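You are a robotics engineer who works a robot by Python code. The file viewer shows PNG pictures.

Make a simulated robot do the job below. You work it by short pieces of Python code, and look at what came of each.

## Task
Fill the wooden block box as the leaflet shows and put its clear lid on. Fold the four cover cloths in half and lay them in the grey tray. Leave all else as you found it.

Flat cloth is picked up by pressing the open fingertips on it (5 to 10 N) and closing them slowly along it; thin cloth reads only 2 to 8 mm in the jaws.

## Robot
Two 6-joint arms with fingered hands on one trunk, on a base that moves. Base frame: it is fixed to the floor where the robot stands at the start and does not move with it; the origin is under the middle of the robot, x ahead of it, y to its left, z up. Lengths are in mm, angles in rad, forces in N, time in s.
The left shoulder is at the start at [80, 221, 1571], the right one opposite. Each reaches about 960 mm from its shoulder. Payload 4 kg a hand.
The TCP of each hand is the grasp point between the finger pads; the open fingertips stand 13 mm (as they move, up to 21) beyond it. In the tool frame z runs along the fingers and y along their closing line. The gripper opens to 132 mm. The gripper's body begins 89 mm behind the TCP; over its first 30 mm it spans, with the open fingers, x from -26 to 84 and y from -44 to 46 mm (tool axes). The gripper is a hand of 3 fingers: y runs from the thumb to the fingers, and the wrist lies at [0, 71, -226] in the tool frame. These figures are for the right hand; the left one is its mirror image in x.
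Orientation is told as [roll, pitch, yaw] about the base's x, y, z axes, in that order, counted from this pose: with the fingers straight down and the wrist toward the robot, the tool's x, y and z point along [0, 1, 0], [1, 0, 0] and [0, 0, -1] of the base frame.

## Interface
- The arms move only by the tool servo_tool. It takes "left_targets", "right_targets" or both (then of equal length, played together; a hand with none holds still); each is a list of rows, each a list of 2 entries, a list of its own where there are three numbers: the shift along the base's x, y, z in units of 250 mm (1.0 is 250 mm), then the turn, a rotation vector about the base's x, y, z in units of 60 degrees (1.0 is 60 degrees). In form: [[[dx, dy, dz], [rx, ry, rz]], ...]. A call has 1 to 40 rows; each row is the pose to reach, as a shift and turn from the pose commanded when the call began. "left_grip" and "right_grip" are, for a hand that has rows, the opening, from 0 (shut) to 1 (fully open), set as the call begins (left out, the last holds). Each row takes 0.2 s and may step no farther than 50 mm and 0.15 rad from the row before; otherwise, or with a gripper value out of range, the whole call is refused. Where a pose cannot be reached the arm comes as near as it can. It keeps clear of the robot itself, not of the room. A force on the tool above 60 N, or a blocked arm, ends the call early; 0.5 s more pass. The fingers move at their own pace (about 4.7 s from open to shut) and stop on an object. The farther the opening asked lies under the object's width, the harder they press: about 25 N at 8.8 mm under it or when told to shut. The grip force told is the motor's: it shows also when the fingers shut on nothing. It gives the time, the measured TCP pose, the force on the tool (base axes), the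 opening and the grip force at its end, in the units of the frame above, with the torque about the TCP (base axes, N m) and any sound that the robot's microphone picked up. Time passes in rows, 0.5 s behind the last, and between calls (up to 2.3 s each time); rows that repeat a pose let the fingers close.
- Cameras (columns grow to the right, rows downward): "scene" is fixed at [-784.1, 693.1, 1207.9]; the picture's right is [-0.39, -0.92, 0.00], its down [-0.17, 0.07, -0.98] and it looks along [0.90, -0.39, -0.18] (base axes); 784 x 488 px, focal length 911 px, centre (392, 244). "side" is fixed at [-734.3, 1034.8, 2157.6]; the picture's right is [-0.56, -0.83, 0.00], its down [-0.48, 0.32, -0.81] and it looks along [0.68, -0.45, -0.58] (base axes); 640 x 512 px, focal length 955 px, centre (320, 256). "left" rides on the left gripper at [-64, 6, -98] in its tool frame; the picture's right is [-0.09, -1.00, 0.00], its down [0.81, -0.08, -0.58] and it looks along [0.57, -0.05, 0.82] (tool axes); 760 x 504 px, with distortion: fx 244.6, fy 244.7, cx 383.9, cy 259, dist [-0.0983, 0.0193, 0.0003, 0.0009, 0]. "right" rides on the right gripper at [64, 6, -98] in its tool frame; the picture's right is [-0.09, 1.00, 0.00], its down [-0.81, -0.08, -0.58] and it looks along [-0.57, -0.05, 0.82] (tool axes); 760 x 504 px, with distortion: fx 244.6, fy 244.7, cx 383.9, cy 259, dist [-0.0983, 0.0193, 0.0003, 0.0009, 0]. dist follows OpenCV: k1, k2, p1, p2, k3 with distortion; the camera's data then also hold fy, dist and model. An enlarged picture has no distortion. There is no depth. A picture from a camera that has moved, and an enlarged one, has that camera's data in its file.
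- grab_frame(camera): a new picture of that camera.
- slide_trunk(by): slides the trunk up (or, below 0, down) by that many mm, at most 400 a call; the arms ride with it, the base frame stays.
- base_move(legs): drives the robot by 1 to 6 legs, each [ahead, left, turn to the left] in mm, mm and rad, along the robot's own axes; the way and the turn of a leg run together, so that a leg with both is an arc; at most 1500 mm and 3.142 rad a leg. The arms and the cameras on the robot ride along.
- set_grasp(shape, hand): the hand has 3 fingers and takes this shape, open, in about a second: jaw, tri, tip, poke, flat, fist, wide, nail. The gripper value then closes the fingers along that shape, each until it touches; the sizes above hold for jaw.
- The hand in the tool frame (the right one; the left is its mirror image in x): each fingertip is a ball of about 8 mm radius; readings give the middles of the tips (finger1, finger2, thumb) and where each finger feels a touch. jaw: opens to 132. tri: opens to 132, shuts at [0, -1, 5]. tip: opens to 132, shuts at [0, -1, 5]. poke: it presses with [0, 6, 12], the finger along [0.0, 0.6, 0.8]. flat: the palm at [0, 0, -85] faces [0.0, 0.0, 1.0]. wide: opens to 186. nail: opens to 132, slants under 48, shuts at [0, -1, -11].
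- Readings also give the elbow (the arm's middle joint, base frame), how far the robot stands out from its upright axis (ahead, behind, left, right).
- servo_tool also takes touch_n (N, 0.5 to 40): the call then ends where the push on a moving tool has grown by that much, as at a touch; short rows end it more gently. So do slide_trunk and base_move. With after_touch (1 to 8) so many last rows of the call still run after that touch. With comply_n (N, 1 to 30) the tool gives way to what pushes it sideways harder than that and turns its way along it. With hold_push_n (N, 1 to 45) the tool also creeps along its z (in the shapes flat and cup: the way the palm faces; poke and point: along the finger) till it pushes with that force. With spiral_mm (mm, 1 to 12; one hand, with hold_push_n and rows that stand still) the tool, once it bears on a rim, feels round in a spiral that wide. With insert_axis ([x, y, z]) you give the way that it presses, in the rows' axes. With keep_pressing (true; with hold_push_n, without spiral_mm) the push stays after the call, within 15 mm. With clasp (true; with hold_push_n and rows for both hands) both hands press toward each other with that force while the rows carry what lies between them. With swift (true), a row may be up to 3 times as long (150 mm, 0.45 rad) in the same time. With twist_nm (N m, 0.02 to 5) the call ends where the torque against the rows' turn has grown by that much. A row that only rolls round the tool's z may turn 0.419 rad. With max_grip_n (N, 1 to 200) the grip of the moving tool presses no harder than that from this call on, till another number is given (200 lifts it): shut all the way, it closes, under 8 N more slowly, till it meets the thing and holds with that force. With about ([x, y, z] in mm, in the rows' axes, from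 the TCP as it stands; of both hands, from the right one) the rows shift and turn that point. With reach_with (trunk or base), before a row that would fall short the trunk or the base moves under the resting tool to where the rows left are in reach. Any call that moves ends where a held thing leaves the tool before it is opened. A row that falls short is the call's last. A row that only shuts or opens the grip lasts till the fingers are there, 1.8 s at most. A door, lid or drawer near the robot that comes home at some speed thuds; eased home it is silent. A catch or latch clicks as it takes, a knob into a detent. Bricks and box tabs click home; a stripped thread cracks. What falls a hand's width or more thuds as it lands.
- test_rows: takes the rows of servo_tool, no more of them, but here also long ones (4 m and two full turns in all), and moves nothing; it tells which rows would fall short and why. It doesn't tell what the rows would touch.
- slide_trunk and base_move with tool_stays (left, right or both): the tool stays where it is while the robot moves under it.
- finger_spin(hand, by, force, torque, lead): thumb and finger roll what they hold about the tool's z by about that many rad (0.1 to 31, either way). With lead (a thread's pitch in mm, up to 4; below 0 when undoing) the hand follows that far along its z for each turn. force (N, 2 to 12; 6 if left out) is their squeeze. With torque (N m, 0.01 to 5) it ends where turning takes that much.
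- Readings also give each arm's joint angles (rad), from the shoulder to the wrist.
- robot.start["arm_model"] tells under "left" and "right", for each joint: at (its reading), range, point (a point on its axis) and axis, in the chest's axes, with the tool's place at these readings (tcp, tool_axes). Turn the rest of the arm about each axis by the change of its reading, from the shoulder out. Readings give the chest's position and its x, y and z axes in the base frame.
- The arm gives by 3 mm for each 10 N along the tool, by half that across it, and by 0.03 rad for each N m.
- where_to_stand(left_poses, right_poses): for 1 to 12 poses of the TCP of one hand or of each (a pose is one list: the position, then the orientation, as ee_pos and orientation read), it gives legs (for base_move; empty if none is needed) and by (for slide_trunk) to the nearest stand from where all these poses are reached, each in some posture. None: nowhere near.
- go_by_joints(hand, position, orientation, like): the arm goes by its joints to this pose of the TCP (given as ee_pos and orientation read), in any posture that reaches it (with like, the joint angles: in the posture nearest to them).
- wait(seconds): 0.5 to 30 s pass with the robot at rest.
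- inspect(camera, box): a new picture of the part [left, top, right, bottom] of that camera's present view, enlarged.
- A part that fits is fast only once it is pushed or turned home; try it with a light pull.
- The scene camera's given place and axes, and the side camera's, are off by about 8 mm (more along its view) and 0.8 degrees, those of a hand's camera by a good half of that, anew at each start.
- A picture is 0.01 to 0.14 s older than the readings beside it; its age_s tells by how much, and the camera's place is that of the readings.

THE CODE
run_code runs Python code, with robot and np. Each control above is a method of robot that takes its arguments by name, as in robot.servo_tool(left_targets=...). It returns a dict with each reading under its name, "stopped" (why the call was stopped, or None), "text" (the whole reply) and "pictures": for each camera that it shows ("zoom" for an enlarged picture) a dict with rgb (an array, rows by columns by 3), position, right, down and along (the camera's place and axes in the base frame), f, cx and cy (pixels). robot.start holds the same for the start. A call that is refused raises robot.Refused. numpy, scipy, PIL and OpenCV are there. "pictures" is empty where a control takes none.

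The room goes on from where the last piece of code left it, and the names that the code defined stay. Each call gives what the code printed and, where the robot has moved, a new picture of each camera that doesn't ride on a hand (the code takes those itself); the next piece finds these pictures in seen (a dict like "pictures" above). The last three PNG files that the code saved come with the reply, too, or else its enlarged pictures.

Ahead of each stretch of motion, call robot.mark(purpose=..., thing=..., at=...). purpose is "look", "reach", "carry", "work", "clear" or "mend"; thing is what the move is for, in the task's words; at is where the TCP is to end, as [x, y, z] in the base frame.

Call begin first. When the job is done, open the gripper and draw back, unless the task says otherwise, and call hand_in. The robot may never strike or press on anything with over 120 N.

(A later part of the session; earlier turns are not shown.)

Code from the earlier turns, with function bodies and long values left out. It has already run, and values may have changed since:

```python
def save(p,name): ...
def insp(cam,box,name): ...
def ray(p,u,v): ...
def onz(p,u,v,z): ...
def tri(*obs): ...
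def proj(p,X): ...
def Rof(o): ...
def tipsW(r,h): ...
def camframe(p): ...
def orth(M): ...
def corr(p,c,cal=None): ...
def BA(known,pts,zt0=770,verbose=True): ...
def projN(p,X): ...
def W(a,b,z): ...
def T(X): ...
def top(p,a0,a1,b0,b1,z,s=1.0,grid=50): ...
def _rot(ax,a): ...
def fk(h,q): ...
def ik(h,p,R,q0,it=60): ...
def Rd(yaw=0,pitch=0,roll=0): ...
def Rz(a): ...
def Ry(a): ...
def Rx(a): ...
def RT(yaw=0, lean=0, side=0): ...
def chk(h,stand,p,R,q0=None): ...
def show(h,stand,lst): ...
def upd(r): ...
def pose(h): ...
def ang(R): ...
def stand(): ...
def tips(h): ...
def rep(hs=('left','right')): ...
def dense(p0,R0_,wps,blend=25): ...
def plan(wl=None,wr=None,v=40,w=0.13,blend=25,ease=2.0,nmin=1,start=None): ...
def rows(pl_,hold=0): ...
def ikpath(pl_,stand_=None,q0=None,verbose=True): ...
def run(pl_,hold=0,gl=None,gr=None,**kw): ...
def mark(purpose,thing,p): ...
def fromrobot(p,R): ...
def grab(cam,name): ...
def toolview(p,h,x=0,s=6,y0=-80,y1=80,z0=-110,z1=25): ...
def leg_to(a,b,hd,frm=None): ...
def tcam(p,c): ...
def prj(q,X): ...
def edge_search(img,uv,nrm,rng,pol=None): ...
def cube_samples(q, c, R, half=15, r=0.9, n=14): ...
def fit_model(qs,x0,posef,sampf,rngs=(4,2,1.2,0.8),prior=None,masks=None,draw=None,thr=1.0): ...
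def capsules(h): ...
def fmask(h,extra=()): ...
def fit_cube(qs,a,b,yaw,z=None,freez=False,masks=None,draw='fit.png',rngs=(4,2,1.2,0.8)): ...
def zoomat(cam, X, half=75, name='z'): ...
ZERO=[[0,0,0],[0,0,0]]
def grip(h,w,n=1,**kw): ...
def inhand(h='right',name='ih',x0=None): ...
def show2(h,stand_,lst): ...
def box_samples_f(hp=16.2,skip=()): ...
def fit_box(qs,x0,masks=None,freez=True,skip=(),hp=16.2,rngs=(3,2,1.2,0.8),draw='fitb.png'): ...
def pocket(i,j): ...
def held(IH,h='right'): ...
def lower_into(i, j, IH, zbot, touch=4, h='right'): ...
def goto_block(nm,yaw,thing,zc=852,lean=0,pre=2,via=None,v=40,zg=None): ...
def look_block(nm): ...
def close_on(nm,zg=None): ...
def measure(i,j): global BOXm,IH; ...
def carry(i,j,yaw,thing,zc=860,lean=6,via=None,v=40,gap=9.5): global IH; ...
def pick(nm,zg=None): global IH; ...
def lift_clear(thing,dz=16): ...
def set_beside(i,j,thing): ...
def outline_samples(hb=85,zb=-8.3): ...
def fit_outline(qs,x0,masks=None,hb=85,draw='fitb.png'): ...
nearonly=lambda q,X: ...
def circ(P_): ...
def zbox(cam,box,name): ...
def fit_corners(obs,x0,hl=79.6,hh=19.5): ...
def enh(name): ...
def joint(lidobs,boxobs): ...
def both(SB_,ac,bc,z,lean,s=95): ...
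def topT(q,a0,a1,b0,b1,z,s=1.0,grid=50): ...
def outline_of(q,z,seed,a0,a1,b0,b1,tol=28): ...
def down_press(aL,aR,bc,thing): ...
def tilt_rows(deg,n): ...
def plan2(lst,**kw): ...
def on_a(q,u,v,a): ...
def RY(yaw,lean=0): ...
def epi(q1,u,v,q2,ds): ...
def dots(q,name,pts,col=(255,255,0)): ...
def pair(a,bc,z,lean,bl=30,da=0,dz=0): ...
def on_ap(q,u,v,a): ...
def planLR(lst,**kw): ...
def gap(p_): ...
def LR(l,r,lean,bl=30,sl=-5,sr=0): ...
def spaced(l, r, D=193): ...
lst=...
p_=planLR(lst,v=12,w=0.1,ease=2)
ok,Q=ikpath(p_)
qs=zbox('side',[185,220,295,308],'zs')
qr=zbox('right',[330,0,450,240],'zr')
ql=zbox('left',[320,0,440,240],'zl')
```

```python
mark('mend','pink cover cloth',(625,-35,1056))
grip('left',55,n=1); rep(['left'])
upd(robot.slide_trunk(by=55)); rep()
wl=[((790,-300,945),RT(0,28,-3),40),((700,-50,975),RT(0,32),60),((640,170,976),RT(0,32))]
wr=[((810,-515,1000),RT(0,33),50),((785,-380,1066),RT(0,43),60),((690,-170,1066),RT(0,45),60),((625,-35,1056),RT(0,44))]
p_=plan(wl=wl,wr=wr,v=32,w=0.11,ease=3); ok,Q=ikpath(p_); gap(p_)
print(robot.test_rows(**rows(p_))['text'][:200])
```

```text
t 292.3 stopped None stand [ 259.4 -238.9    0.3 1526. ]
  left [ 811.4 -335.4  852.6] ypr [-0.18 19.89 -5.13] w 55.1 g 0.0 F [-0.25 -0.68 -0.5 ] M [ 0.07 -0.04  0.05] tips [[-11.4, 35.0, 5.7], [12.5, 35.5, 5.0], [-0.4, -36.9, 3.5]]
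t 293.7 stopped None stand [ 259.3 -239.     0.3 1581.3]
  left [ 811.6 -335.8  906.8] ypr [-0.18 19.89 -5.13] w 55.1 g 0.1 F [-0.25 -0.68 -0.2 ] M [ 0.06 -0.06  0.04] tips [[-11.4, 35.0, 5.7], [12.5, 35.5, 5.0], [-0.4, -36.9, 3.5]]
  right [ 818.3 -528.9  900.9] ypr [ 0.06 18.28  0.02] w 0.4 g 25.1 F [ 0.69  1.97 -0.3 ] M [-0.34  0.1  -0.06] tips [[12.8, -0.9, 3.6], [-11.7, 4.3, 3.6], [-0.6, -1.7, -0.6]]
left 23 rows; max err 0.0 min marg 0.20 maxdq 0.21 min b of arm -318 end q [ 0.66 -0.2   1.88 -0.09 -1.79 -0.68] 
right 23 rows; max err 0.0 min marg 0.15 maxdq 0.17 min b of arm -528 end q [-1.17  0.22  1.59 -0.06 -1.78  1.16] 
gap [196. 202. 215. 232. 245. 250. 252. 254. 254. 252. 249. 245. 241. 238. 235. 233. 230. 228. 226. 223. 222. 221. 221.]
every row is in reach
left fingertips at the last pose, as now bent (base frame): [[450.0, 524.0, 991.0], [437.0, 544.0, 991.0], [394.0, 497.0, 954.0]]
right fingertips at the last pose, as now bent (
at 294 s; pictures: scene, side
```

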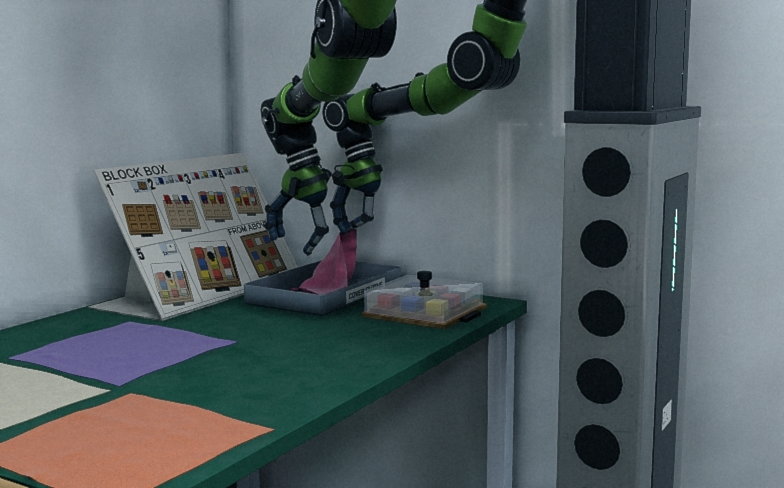

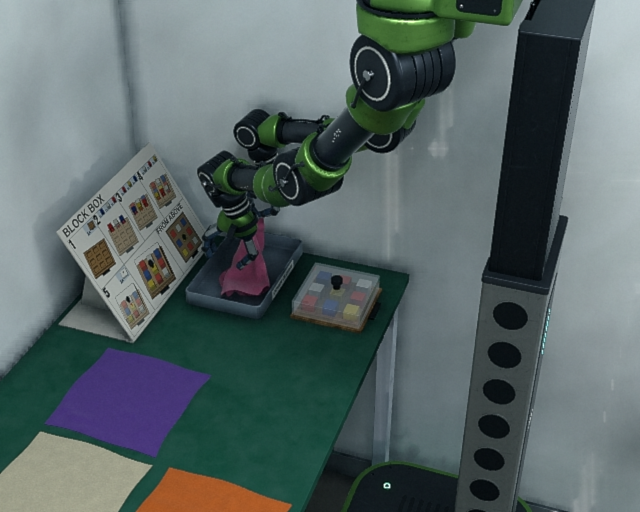

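```python
qs=zbox('side',[190,220,300,308],'zs'); enh('zs')
ql=zbox('left',[200,0,560,300],'zl'); enh('zl')
qr=zbox('right',[230,0,560,300],'zr'); enh('zr')
```

```text
at 294 s; pictures: zs.png, zl.png, zr.png
```

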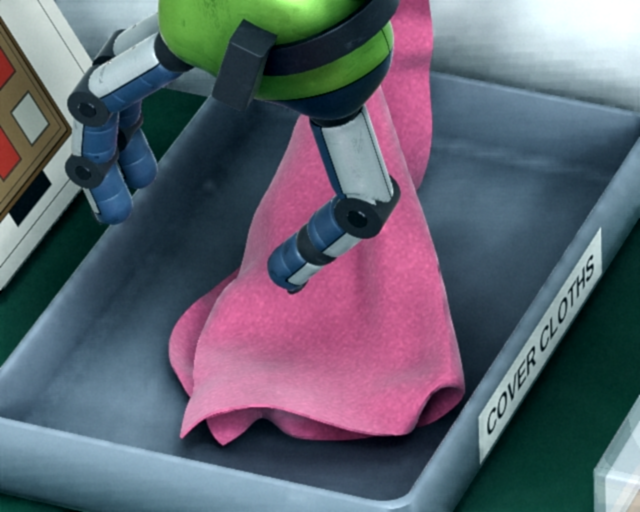

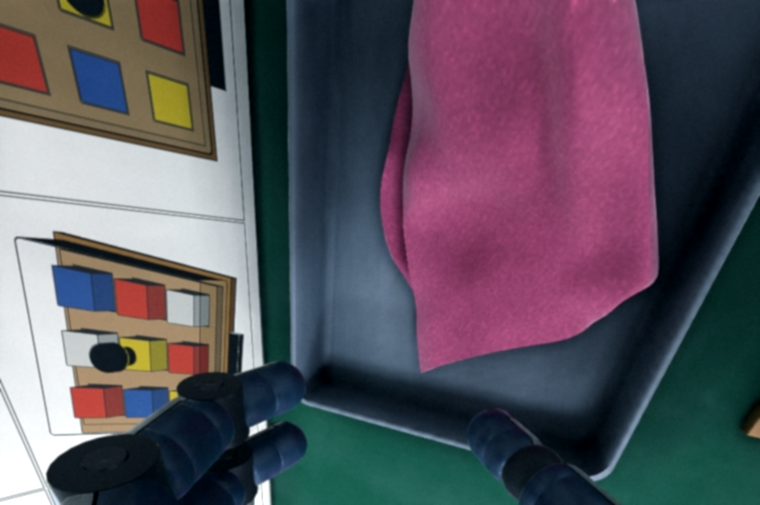

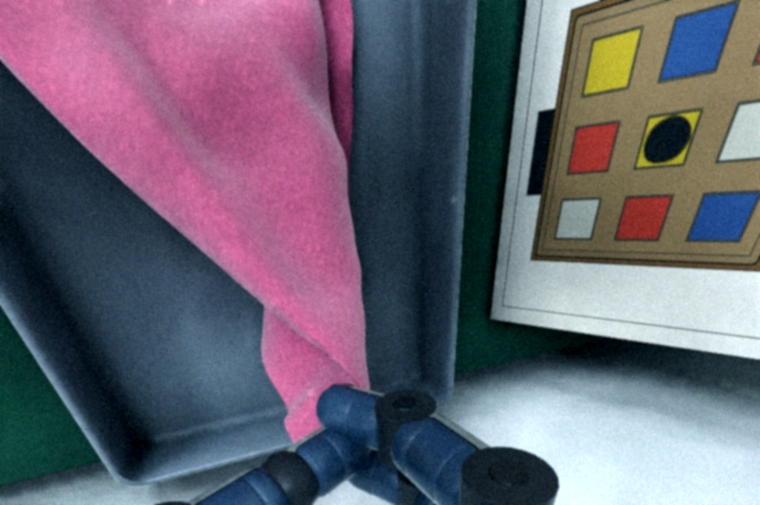

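```python
print('B',tri((qs,181,437),(ql,421,372)),'A',onz(qs,222,445,787),'fold',tri((qs,463,390),(ql,657,275)))
mark('work','pink cover cloth',(788,-538,814))
wr=[((843,-533,874),RT(0,20,-2),10),((828,-536,858),RT(0,19,-3),10),((800,-538,830),RT(0,17,-4),10),((788,-538,814),RT(0,16,-4))]
p_=plan(wr=wr,v=13,w=0.1,ease=2); ok,Q=ikpath(p_); assert ok
run(p_); rep(['right'])
qs=zbox('side',[190,220,310,316],'zs'); enh('zs')
ql=zbox('left',[200,0,560,300],'zl'); enh('zl')
qr=zbox('right',[230,0,560,300],'zr'); enh('zr')
```

```text
B (array([ 823.83, -323.11,  805.02]), [0.3, 0.3]) A [ 816.41 -344.92  787.  ] fold (array([ 728.4 , -390.79,  805.19]), [0.6, 0.6])
right 11 rows; max err 0.0 min marg 0.25 maxdq 0.08 min b of arm -529 end q [ 0.14  0.38  0.68 -0.12 -1.47 -0.09] 
t 297.0 stopped None stand [ 259.4 -238.9    0.3 1581.3]
  right [ 787.6 -538.3  813.9] ypr [ 0.12 15.86 -3.99] w 0.4 g 25.0 F [ 0.68  1.61 -0.4 ] M [-0.28  0.11 -0.04] tips [[12.8, -0.9, 3.6], [-11.7, 4.3, 3.6], [-0.6, -1.7, -0.6]]
at 297 s; pictures: scene, side, zs.png, zl.png, zr.png
```

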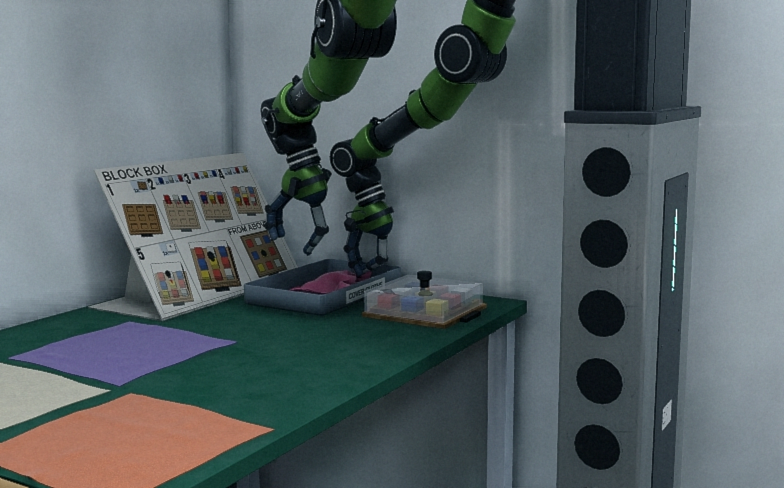

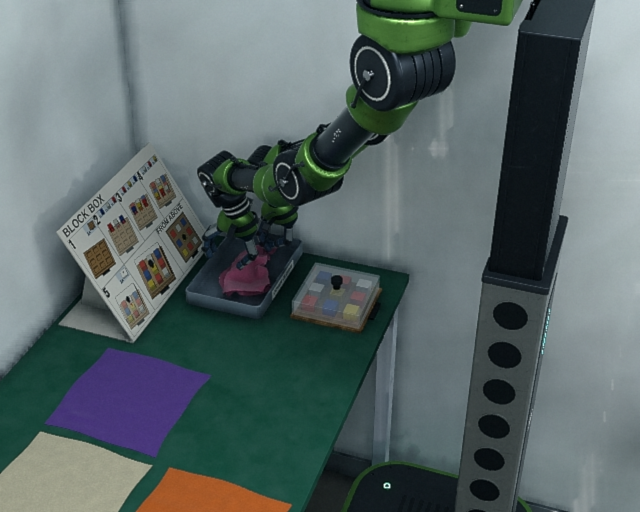

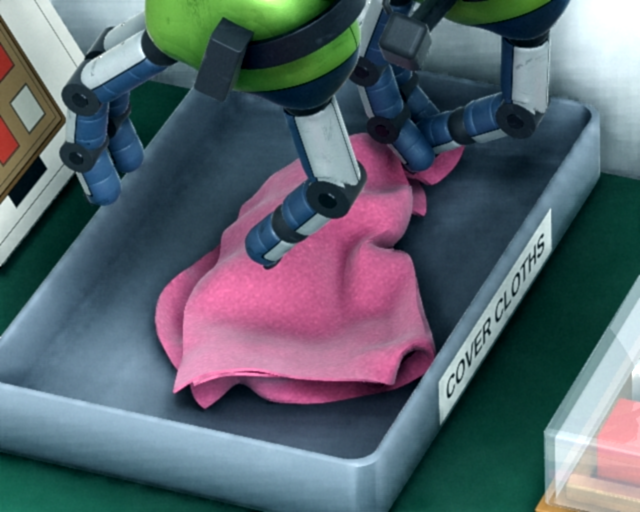

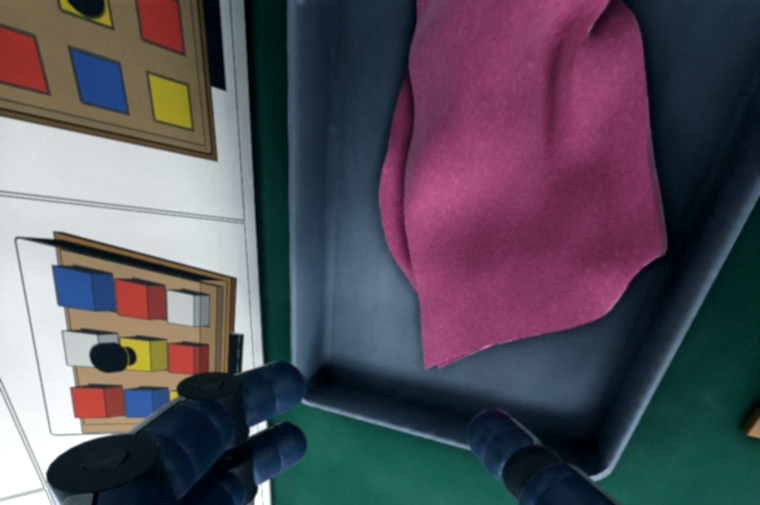

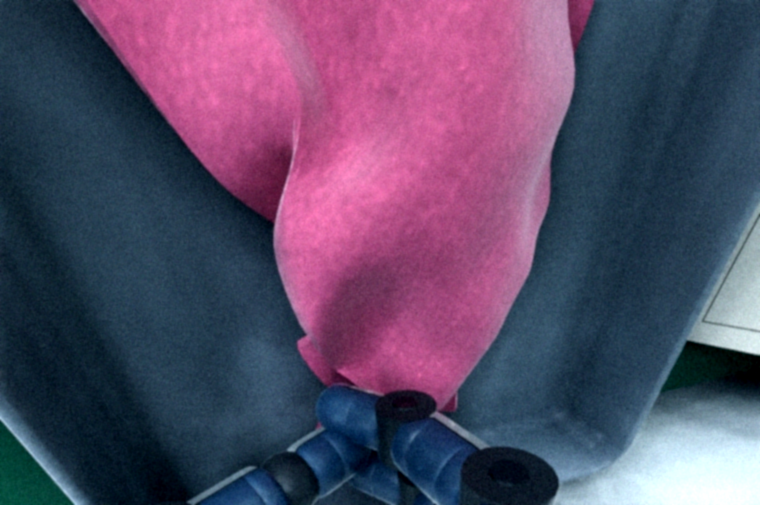

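```python
mark('mend','pink cover cloth',(625,-35,1056))
wl=[((795,-300,945),RT(0,28,-3),40),((700,-60,975),RT(0,32),60),((640,170,976),RT(0,32))]
wr=[((800,-500,985),RT(0,32),50),((780,-380,1068),RT(0,43),60),((690,-170,1068),RT(0,45),60),((625,-35,1056),RT(0,44))]
p_=plan(wl=wl,wr=wr,v=32,w=0.11,ease=3); ok,Q=ikpath(p_); assert ok; gap(p_)
t=robot.test_rows(**rows(p_))['text']; assert t.startswith('every')
run(p_); rep()
qc=zbox('scene',[130,175,450,374],'zc'); enh('zc')
qs=zbox('side',[180,270,340,430],'zs'); enh('zs')
qr=zbox('right',[150,70,450,300],'zr'); enh('zr')
```

```text
left 25 rows; max err 0.0 min marg 0.20 maxdq 0.19 min b of arm -318 end q [ 0.66 -0.2   1.88 -0.09 -1.79 -0.68] 
right 25 rows; max err 0.0 min marg 0.16 maxdq 0.18 min b of arm -526 end q [-1.17  0.22  1.59 -0.06 -1.78  1.16] 
gap [225. 226. 229. 237. 249. 263. 274. 280. 282. 284. 284. 281. 276. 269. 263. 258. 253. 247. 242. 237. 232. 227. 223. 221. 221.]
t 303.5 stopped None stand [ 259.4 -238.9    0.3 1581.3]
  left [640.1 170.2 976.5] ypr [ 0.02 31.8  -0.23] w 55.1 g 0.0 F [-1.12 -1.54 -0.3 ] M [ 0.16 -0.18  0.12] tips [[-11.4, 35.0, 5.7], [12.5, 35.5, 5.0], [-0.4, -36.9, 3.5]]
  right [ 625.   -34.7 1056.1] ypr [-0.27 44.23 -0.27] w 0.2 g 24.7 F [ 2.4   2.46 -0.7 ] M [-0.36  0.26 -0.25] tips [[12.8, -0.9, 3.6], [-11.8, 4.2, 2.3], [-0.6, -1.7, -0.6]]
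at 305 s; pictures: scene, side, zc.png, zs.png, zr.png
```

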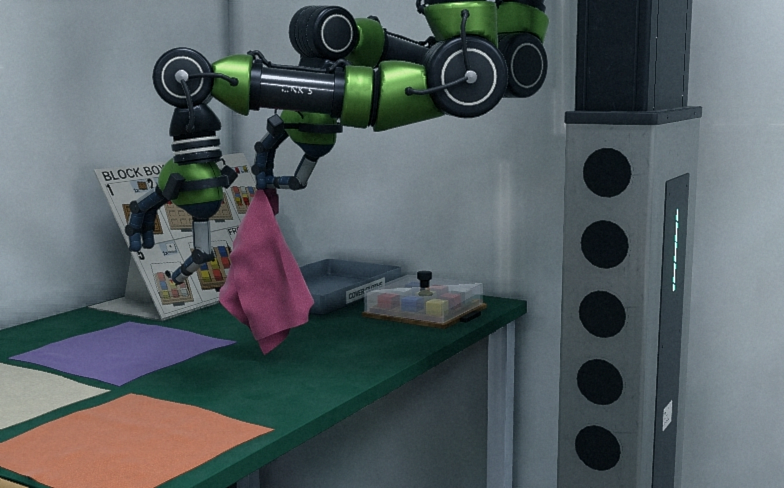

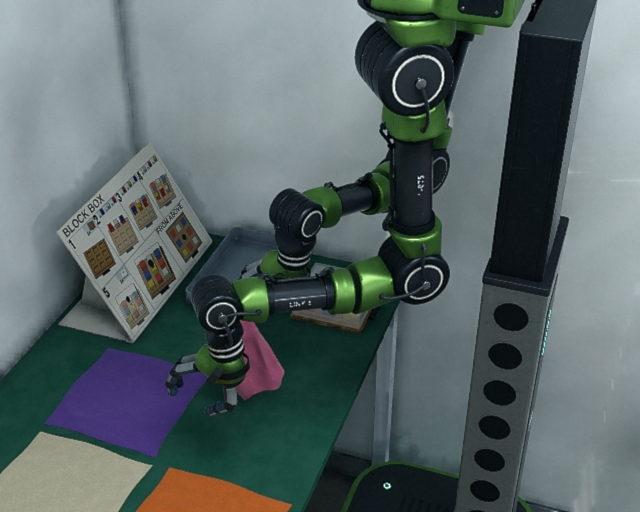

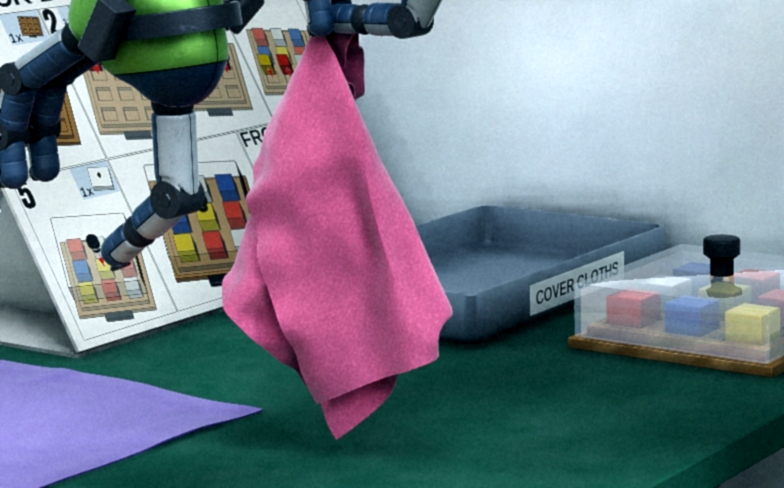

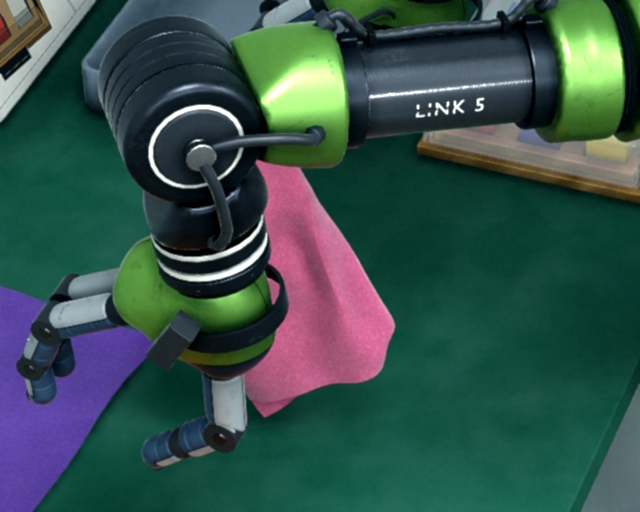

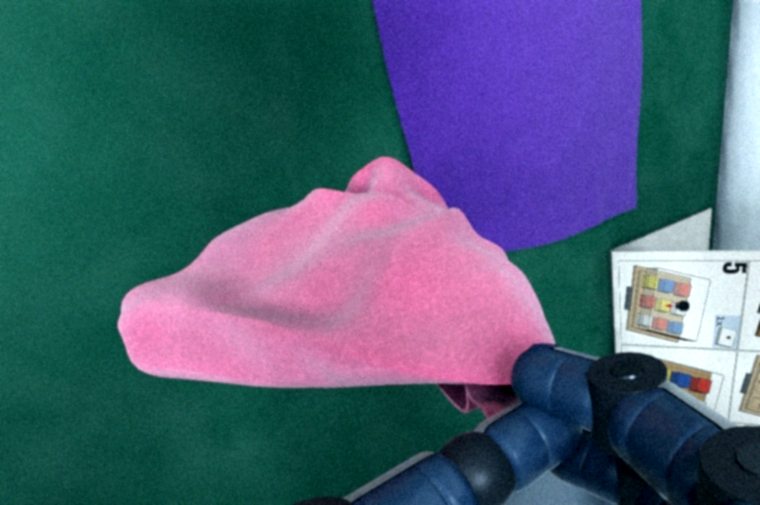

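```python
print('A',tri((qc,337,438),(qs,265,417)))
print('B',tri((qc,316,403),(qr,312,191)), tri((qc,316,403),(qr,347,190)),tri((qc,316,403),(qr,452,208)))
print('fold',tri((qc,438,358),(qs,378,375)),tri((qc,452,315),(qs,394,325)))
print('far bulge',tri((qc,223,305),(qr,452,208)),tri((qc,223,305),(qr,385,157)),tri((qc,223,305),(qr,510,255)))
print('A in r',prj(qr,tri((qc,337,438),(qs,265,417))[0]))
qc2=zbox('scene',[205,260,325,360],'zc'); enh('zc')
qs2=zbox('side',[220,340,300,410],'zs'); enh('zs')
qr2=zbox('right',[190,120,380,260],'zr'); enh('zr')
```

```text
A (array([639.83, -34.78, 790.97]), [3.9, 3.9])
B (array([649.22, -13.97, 820.77]), [12.1, 12.1]) (array([662.94, -20.64, 818.81]), [18.6, 18.6]) (array([711.8 , -52.62, 812.29]), [37.7, 37.7])
fold (array([559.38, -33.91, 853.76]), [4.1, 4.1]) (array([558.56, -53.01, 877.53]), [1.0, 1.0])
far bulge (array([714.05, -22.73, 872.04]), [0.2, 0.2]) (array([680.77,  10.23, 882.47]), [2.6, 2.6]) (array([755.51, -64.86, 858.78]), [3.0, 3.0])
A in r [280.68 243.36]
at 308 s; pictures: zc.png, zs.png, zr.png
```

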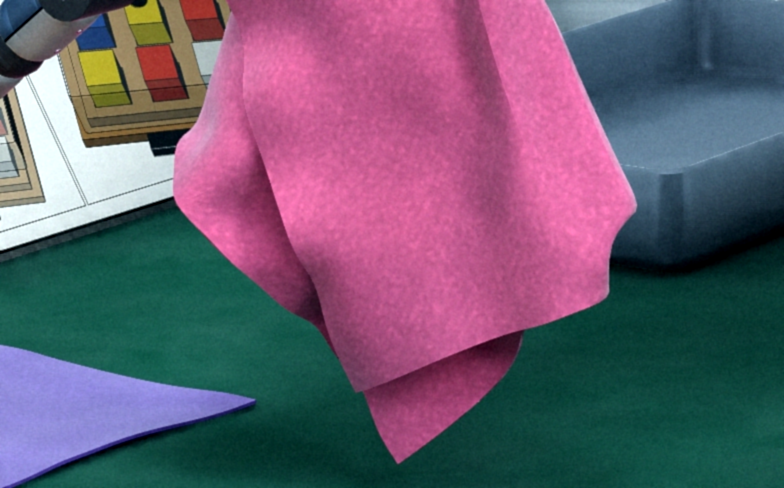

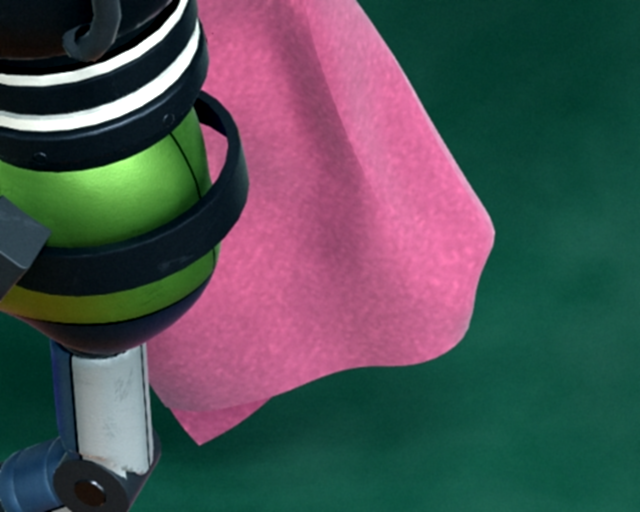

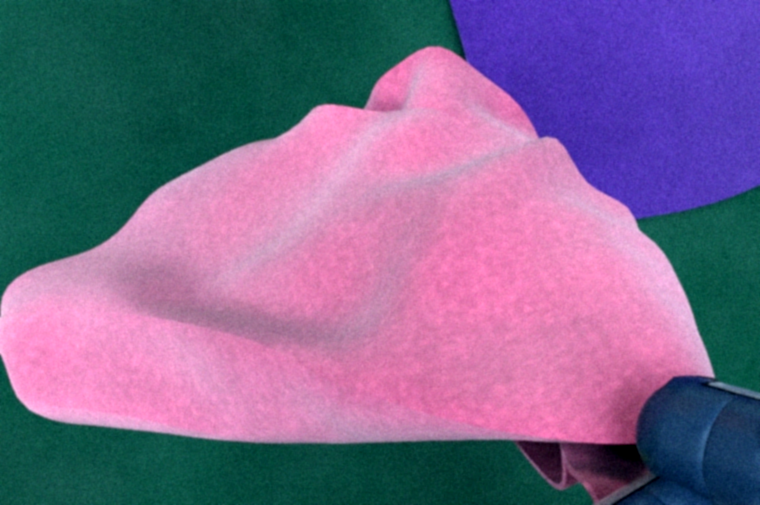

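```python
print('A',tri((qc2,398,463),(qs2,200,444)))
print('B',tri((qc2,359,391),(qs2,172,411)))
print('fold',tri((qc2,608,294),(qs2,462,340)),tri((qc2,636,206),(qs2,494,233)))
print('far',tri((qc2,175,200),(qr2,432,47)))
```

```text
A (array([639.09, -33.19, 790.29]), [2.1, 2.1])
B (array([638.88, -15.71, 818.44]), [1.8, 1.8])
fold (array([557.52, -34.09, 855.49]), [3.1, 3.1]) (array([555.65, -49.97, 880.38]), [1.2, 1.2])
far (array([683.4 ,  11.7 , 880.54]), [0.4, 0.4])
at 308 s; pictures: none, as the robot has not moved
```

```python
mark('mend','pink cover cloth',(497,-255,852))
wr=[((600,-37,1042),RT(0,43),12),((553,-48,1031),RT(0,42),20),((528,-112,975),RT(0,34),40),((506,-200,892),RT(0,21),30),((497,-255,852),RT(0,14))]
p_=plan(wr=wr,v=20,w=0.11,ease=3); ok,Q=ikpath(p_); assert ok
run(p_); rep(['right'])
qc=zbox('scene',[230,260,470,410],'zc'); enh('zc')
qs=zbox('side',[220,310,380,438],'zs'); enh('zs')
pr=grab('right','r5')
```

```text
right 21 rows; max err 0.0 min marg 0.23 maxdq 0.05 min b of arm -503 end q [-0.87 -0.25  1.57  0.35 -1.62  0.84] 
t 313.4 stopped None stand [ 259.3 -239.     0.3 1581.3]
  right [ 496.8 -255.3  852.6] ypr [ 0.03 13.92 -0.1 ] w 0.2 g 24.9 F [ 0.57  0.95 -0.7 ] M [-0.16  0.08 -0.01] tips [[12.8, -0.9, 3.6], [-11.8, 4.2, 2.3], [-0.6, -1.7, -0.6]]
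at 313 s; pictures: scene, side, zc.png, zs.png, r5.png
```

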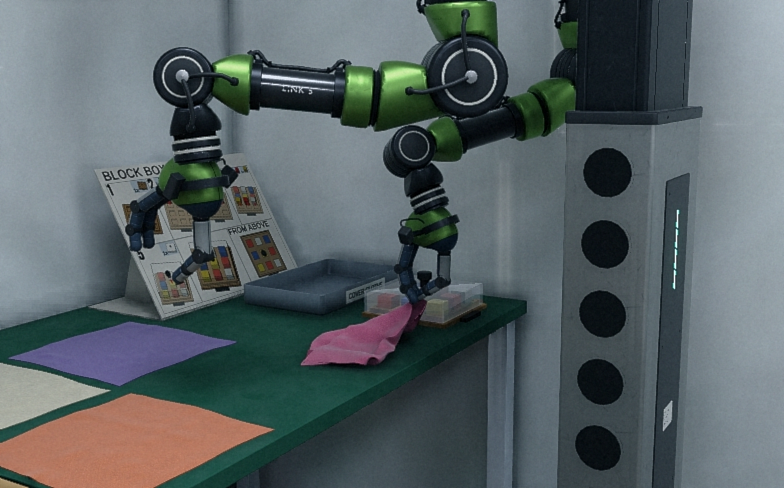

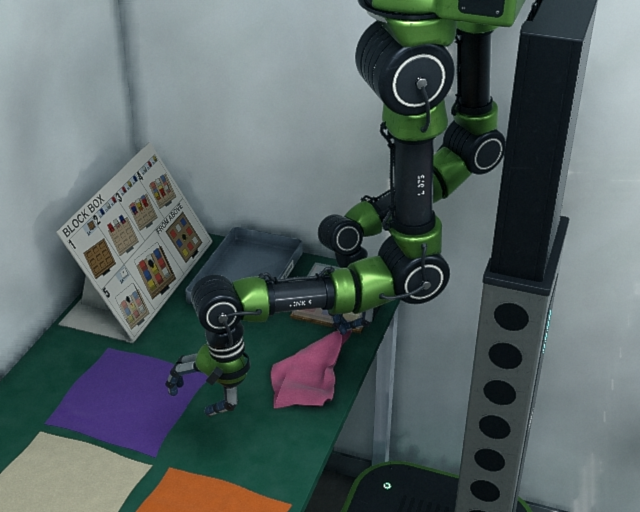

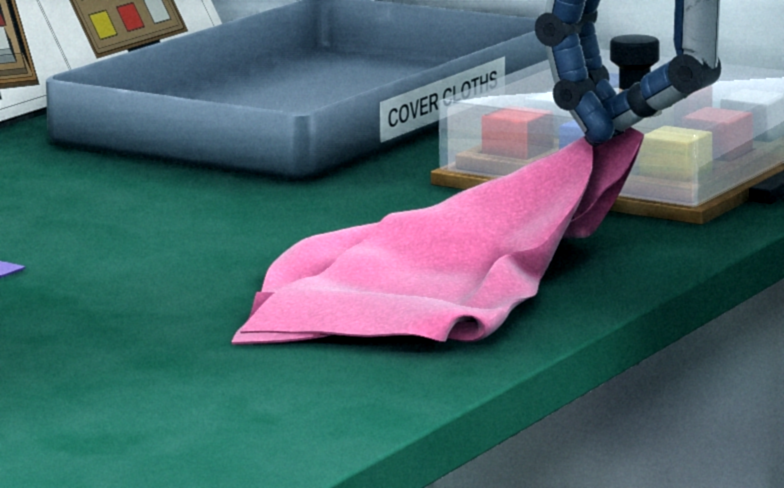

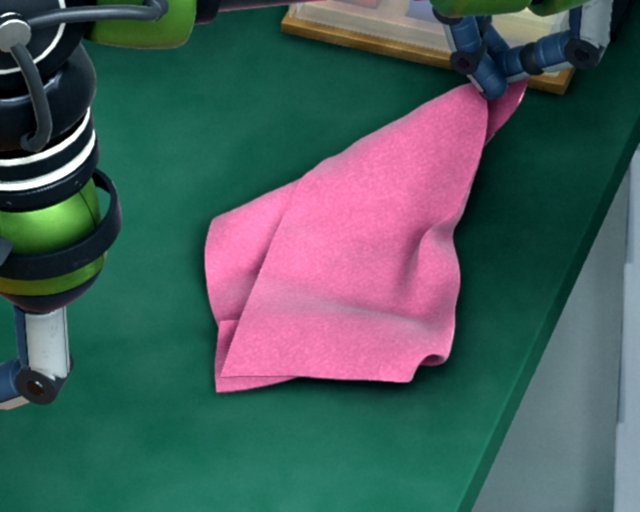

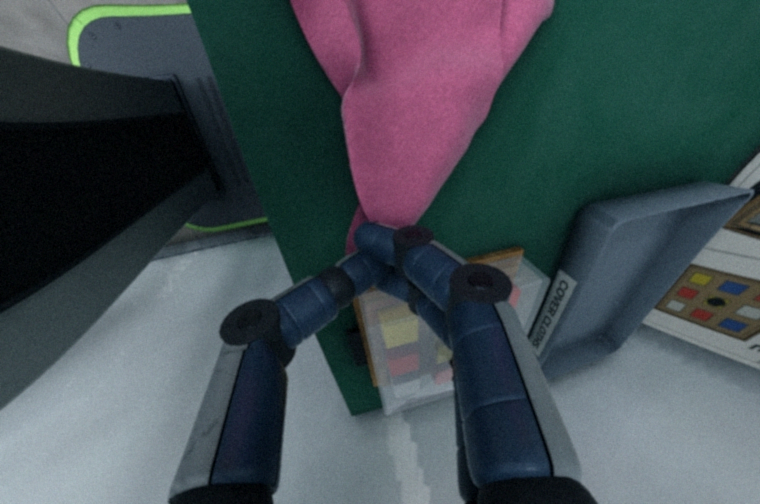

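```python
print('A',tri((qc,232,343),(qs,216,392)))
print('B',tri((qc,241,332),(qs,223,377)))
print('step',tri((qc,256,292),(qs,220,320)))
print('fold',tri((qc,484,328),(qs,449,357)),tri((qc,446,341),(qs,410,382)))
print('bulge',tri((qc,300,241),(qs,212,218)))
qs=zbox('side',[255,325,365,413],'zs'); enh('zs')
qc=zbox('scene',[290,285,440,378],'zc'); enh('zc')
```

```text
A (array([576.61, -40.45, 782.17]), [0.2, 0.2])
B (array([576.18, -47.91, 785.71]), [0.4, 0.4])
step (array([589.44, -77.86, 794.97]), [0.1, 0.1])
fold (array([470.45, -94.11, 791.87]), [1.5, 1.5]) (array([483.06, -76.74, 787.52]), [1.1, 1.1])
bulge (array([ 620.85, -152.63,  795.55]), [3.4, 3.4])
at 313 s; pictures: zs.png, zc.png
```

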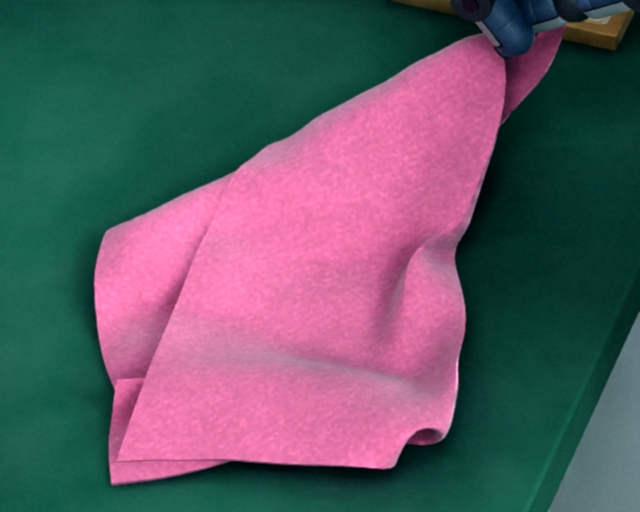

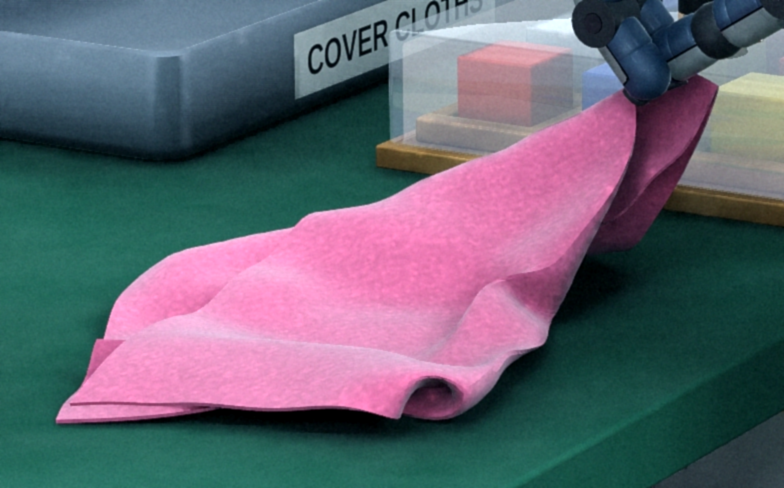

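```python
mark('mend','pink cover cloth',(505,-240,885))
p0=pose('right')
p_=plan(wr=[((505,-240,885),RY(15,16))],v=14,w=0.1,ease=1.5); p_['right']=[p0]*4+p_['right']; ok,_=ikpath(p_); assert ok
run(p_,gr=55); rep(['right'])
qs=zbox('side',[255,315,375,411],'zs'); enh('zs')
qc=zbox('scene',[290,285,450,385],'zc'); enh('zc')
pr=grab('right','r5')
```

```text
right 9 rows; max err 0.0 min marg 0.25 maxdq 0.05 min b of arm -503 end q [-0.91 -0.25  1.67  0.26 -1.76  0.66] 
t 316.4 stopped None stand [ 259.4 -238.9    0.3 1581.3]
  right [ 505.2 -240.1  884.1] ypr [15.39 15.29  4.32] w 54.0 g 0.1 F [ 0.4   1.07 -0.4 ] M [-0.19  0.06 -0.03] tips [[11.6, 36.1, 4.7], [-11.5, 35.2, 4.9], [0.5, -36.2, 3.7]]
at 316 s; pictures: scene, side, zs.png, zc.png, r5.png
```

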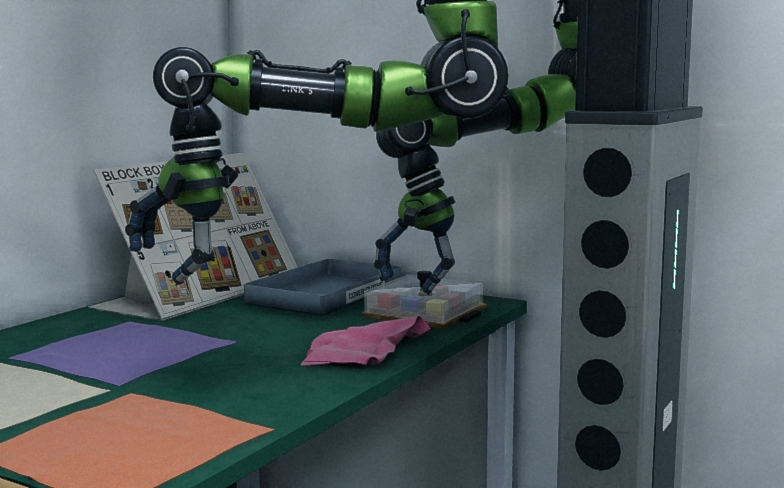

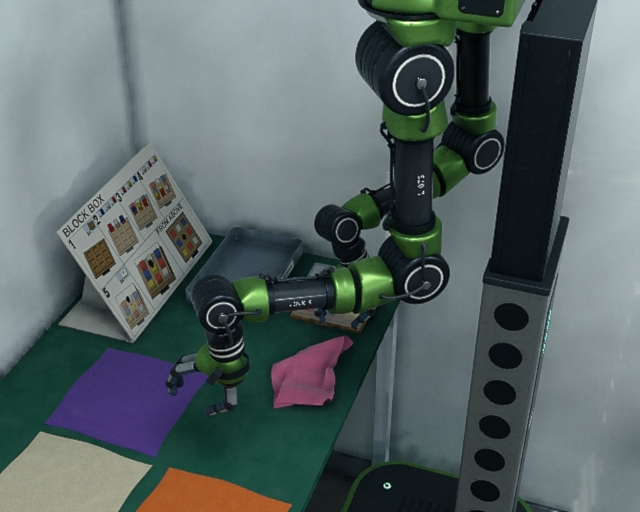

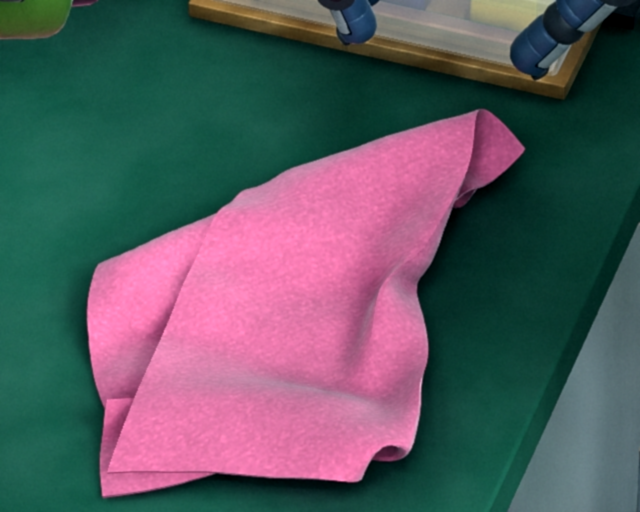

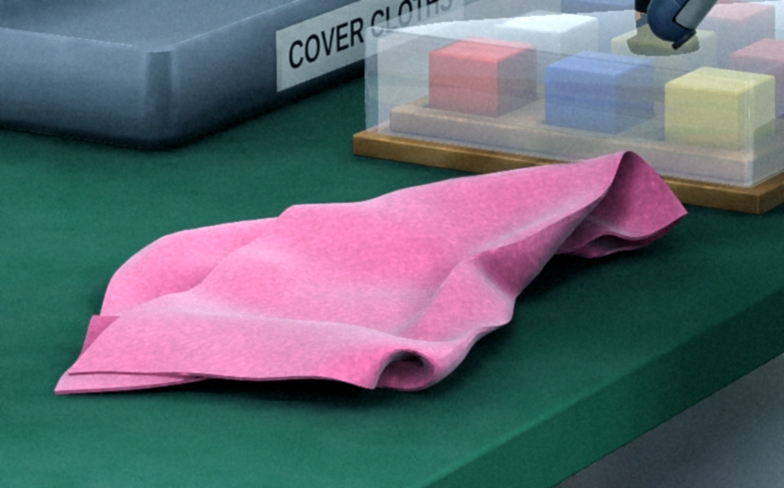

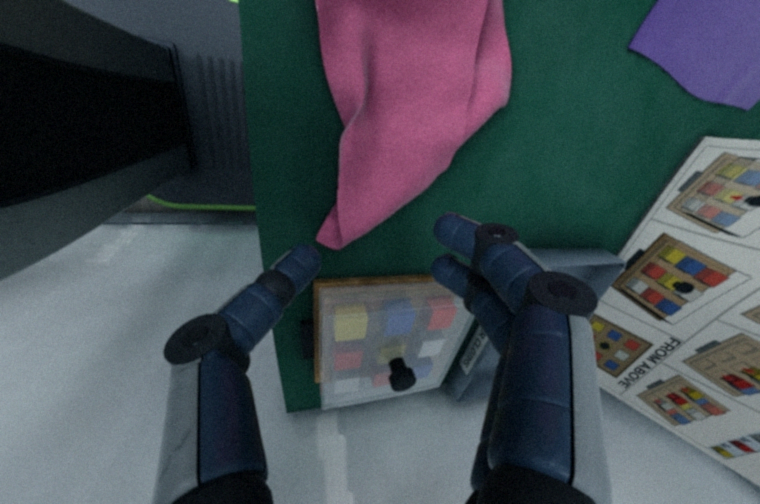

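```python
mark('mend','pink cover cloth',(535,-83,798))
p_=plan(wr=[((525,-130,880),RY(17,12),40),((535,-83,848),RY(17,4))],v=26,w=0.1,ease=2); ok,_=ikpath(p_); assert ok
run(p_); rep(['right'])
qr=zbox('right',[200,0,560,300],'zr'); enh('zr')
c=np.array([535,-83,786.]); R=RY(17,0)
pts=[c+R@[-12,36,0],c+R@[12,36,0],c+R@[0,-36,0]]; print(np.round(pts))
dots(qr,'zr',pts); dots(qs,'zs',pts); dots(qc,'zc',pts)
```

```text
right 9 rows; max err 0.0 min marg 0.23 maxdq 0.18 min b of arm -498 end q [-1.01  0.34  0.85  0.4  -1.68  0.66] 
t 318.7 stopped None stand [ 259.4 -238.9    0.3 1581.3]
  right [534.4 -82.5 848.6] ypr [17.1   3.88  1.01] w 54.0 g 0.1 F [ 0.46  0.29 -0.3 ] M [-0.06  0.07  0.  ] tips [[11.6, 36.1, 4.7], [-11.5, 35.2, 4.9], [0.5, -36.2, 3.7]]
[[573. -84. 786.]
 [566. -61. 786.]
 [501. -94. 786.]]
at 319 s; pictures: scene, side, zr.png, zs.png, zc.png
```

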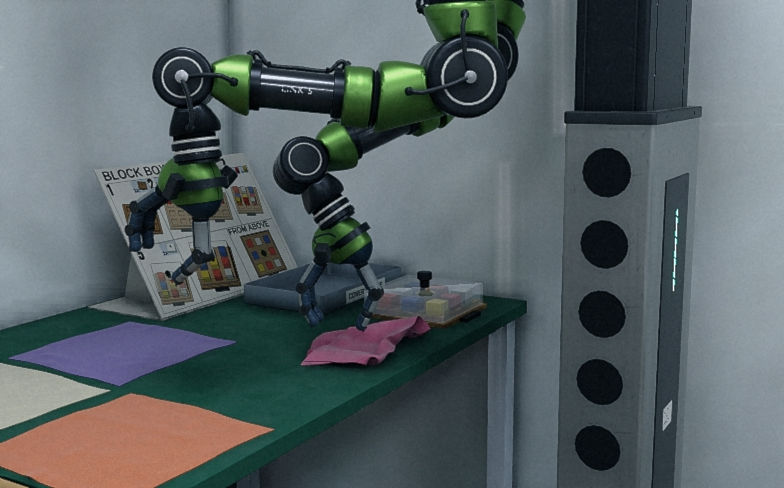

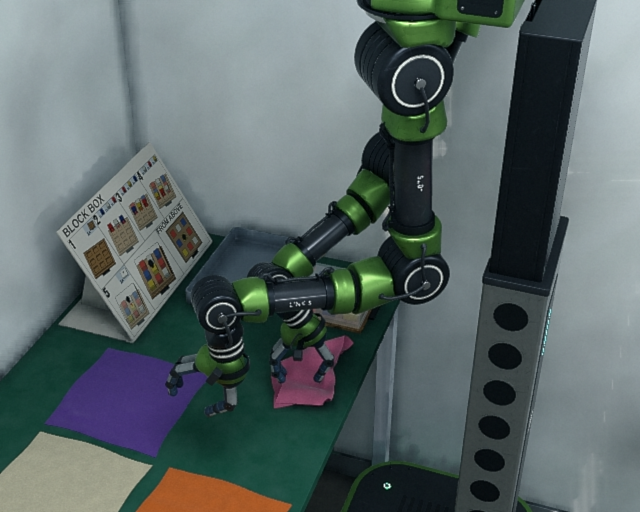

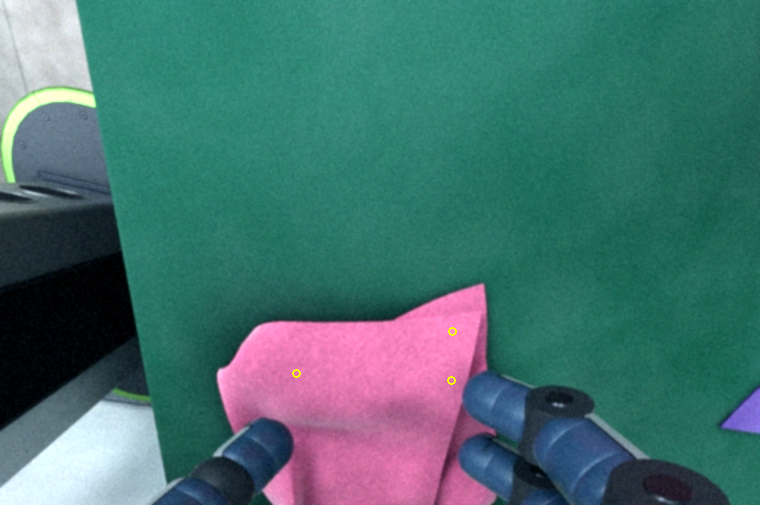

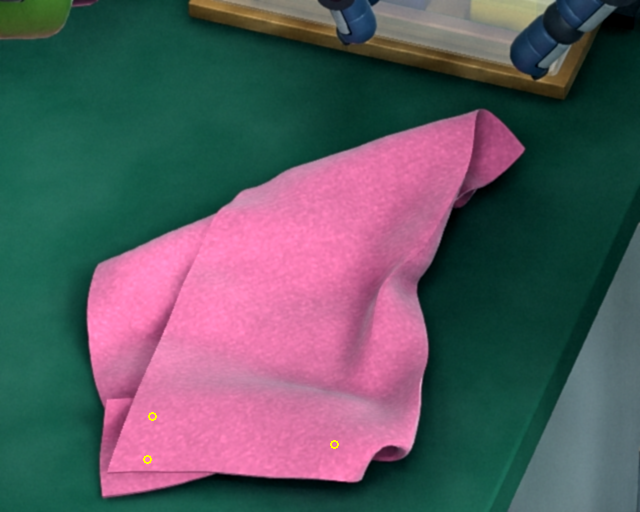

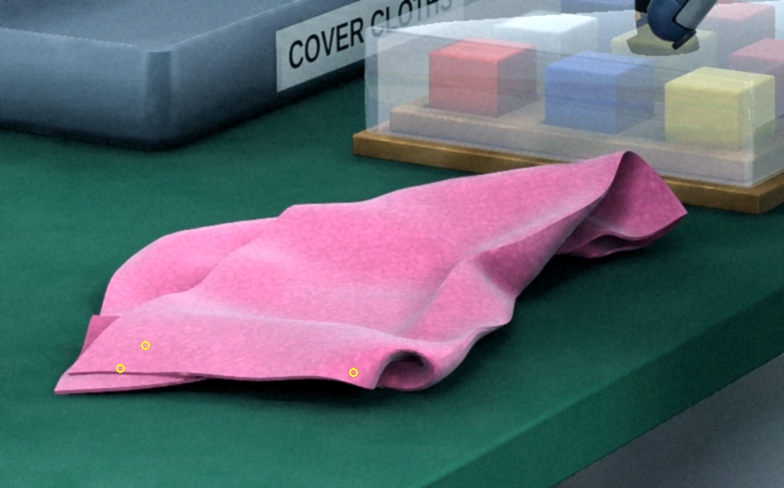

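```python
mark('mend','pink cover cloth',(533,-90,797))
p_=plan(wr=[((533,-90,801),RY(20,0.3))],v=16,w=0.06); ok,_=ikpath(p_); assert ok
run(p_); rep(['right'])
upd(robot.servo_tool(right_targets=[ZERO]*4,hold_push_n=8)); rep(['right'])
qs=zbox('side',[255,335,365,423],'zs0'); enh('zs0')
upd(robot.servo_tool(right_targets=[ZERO]*10,right_grip=0.0,hold_push_n=8,max_grip_n=25)); rep(['right'])
qs=zbox('side',[255,335,365,423],'zs'); enh('zs')
qc=zbox('scene',[280,285,440,385],'zc'); enh('zc')
```

```text
right 6 rows; max err 6.9 min marg 0.12 maxdq 0.20 min b of arm -321 end q [-0.99  0.63  0.15  0.4  -1.39  0.45] [0. 0. 0. 0. 3. 7.]
Traceback (most recent call last):
  File "code154", line 2, in <module>
    p_=plan(wr=[((533,-90,801),RY(20,0.3))],v=16,w=0.06); ok,_=ikpath(p_); assert ok
                                                                                  ^^
AssertionError
at 319 s; pictures: none, as the robot has not moved
```

```python
upd(robot.slide_trunk(by=-28))
p_=plan(wr=[((533,-90,801),RY(20,0.3))],v=12,w=0.06); ok,_=ikpath(p_); assert ok
run(p_); rep(['right'])
upd(robot.servo_tool(right_targets=[ZERO]*4,hold_push_n=8)); rep(['right'])
qs=zbox('side',[255,335,365,423],'zs0'); enh('zs0')
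upd(robot.servo_tool(right_targets=[ZERO]*10,right_grip=0.0,hold_push_n=8,max_grip_n=25)); rep(['right'])
qs=zbox('side',[255,335,365,423],'zs'); enh('zs')
qc=zbox('scene',[280,285,440,385],'zc'); enh('zc')
```

```text
right 4 rows; max err 0.0 min marg 0.33 maxdq 0.09 min b of arm -321 end q [-0.99  0.43  0.62  0.4  -1.64  0.55] 
t 321.1 stopped None stand [ 259.4 -238.9    0.3 1553.3]
  right [533.4 -89.8 801.4] ypr [20.17  0.3   0.35] w 54.2 g 0.1 F [0.51 0.87 0.8 ] M [-0.1   0.07  0.03] tips [[11.6, 36.1, 4.7], [-11.5, 35.2, 4.9], [0.5, -36.2, 3.7]]
t 322.6 stopped None stand [ 259.3 -239.     0.3 1553.4]
  right [533.6 -89.5 796.2] ypr [20.17  0.12  0.35] w 54.6 g 0.0 F [-0.69 -0.61  8.4 ] M [-0.11  0.18  0.  ] tips [[11.9, 35.2, 4.7], [-11.5, 35.2, 4.9], [-1.1, -37.6, 3.4]]
t 328.2 stopped None stand [ 259.4 -239.1    0.3 1553.3]
  right [534.  -89.2 793.1] ypr [20.17  0.16  0.24] w 9.6 g 25.0 F [ 0.72 -1.39  8.1 ] M [-0.22  0.16  0.09] tips [[12.0, -6.4, 1.8], [-12.0, -5.8, 0.5], [0.2, -18.8, 0.9]]
at 328 s; pictures: scene, side, zs0.png, zs.png, zc.png
```

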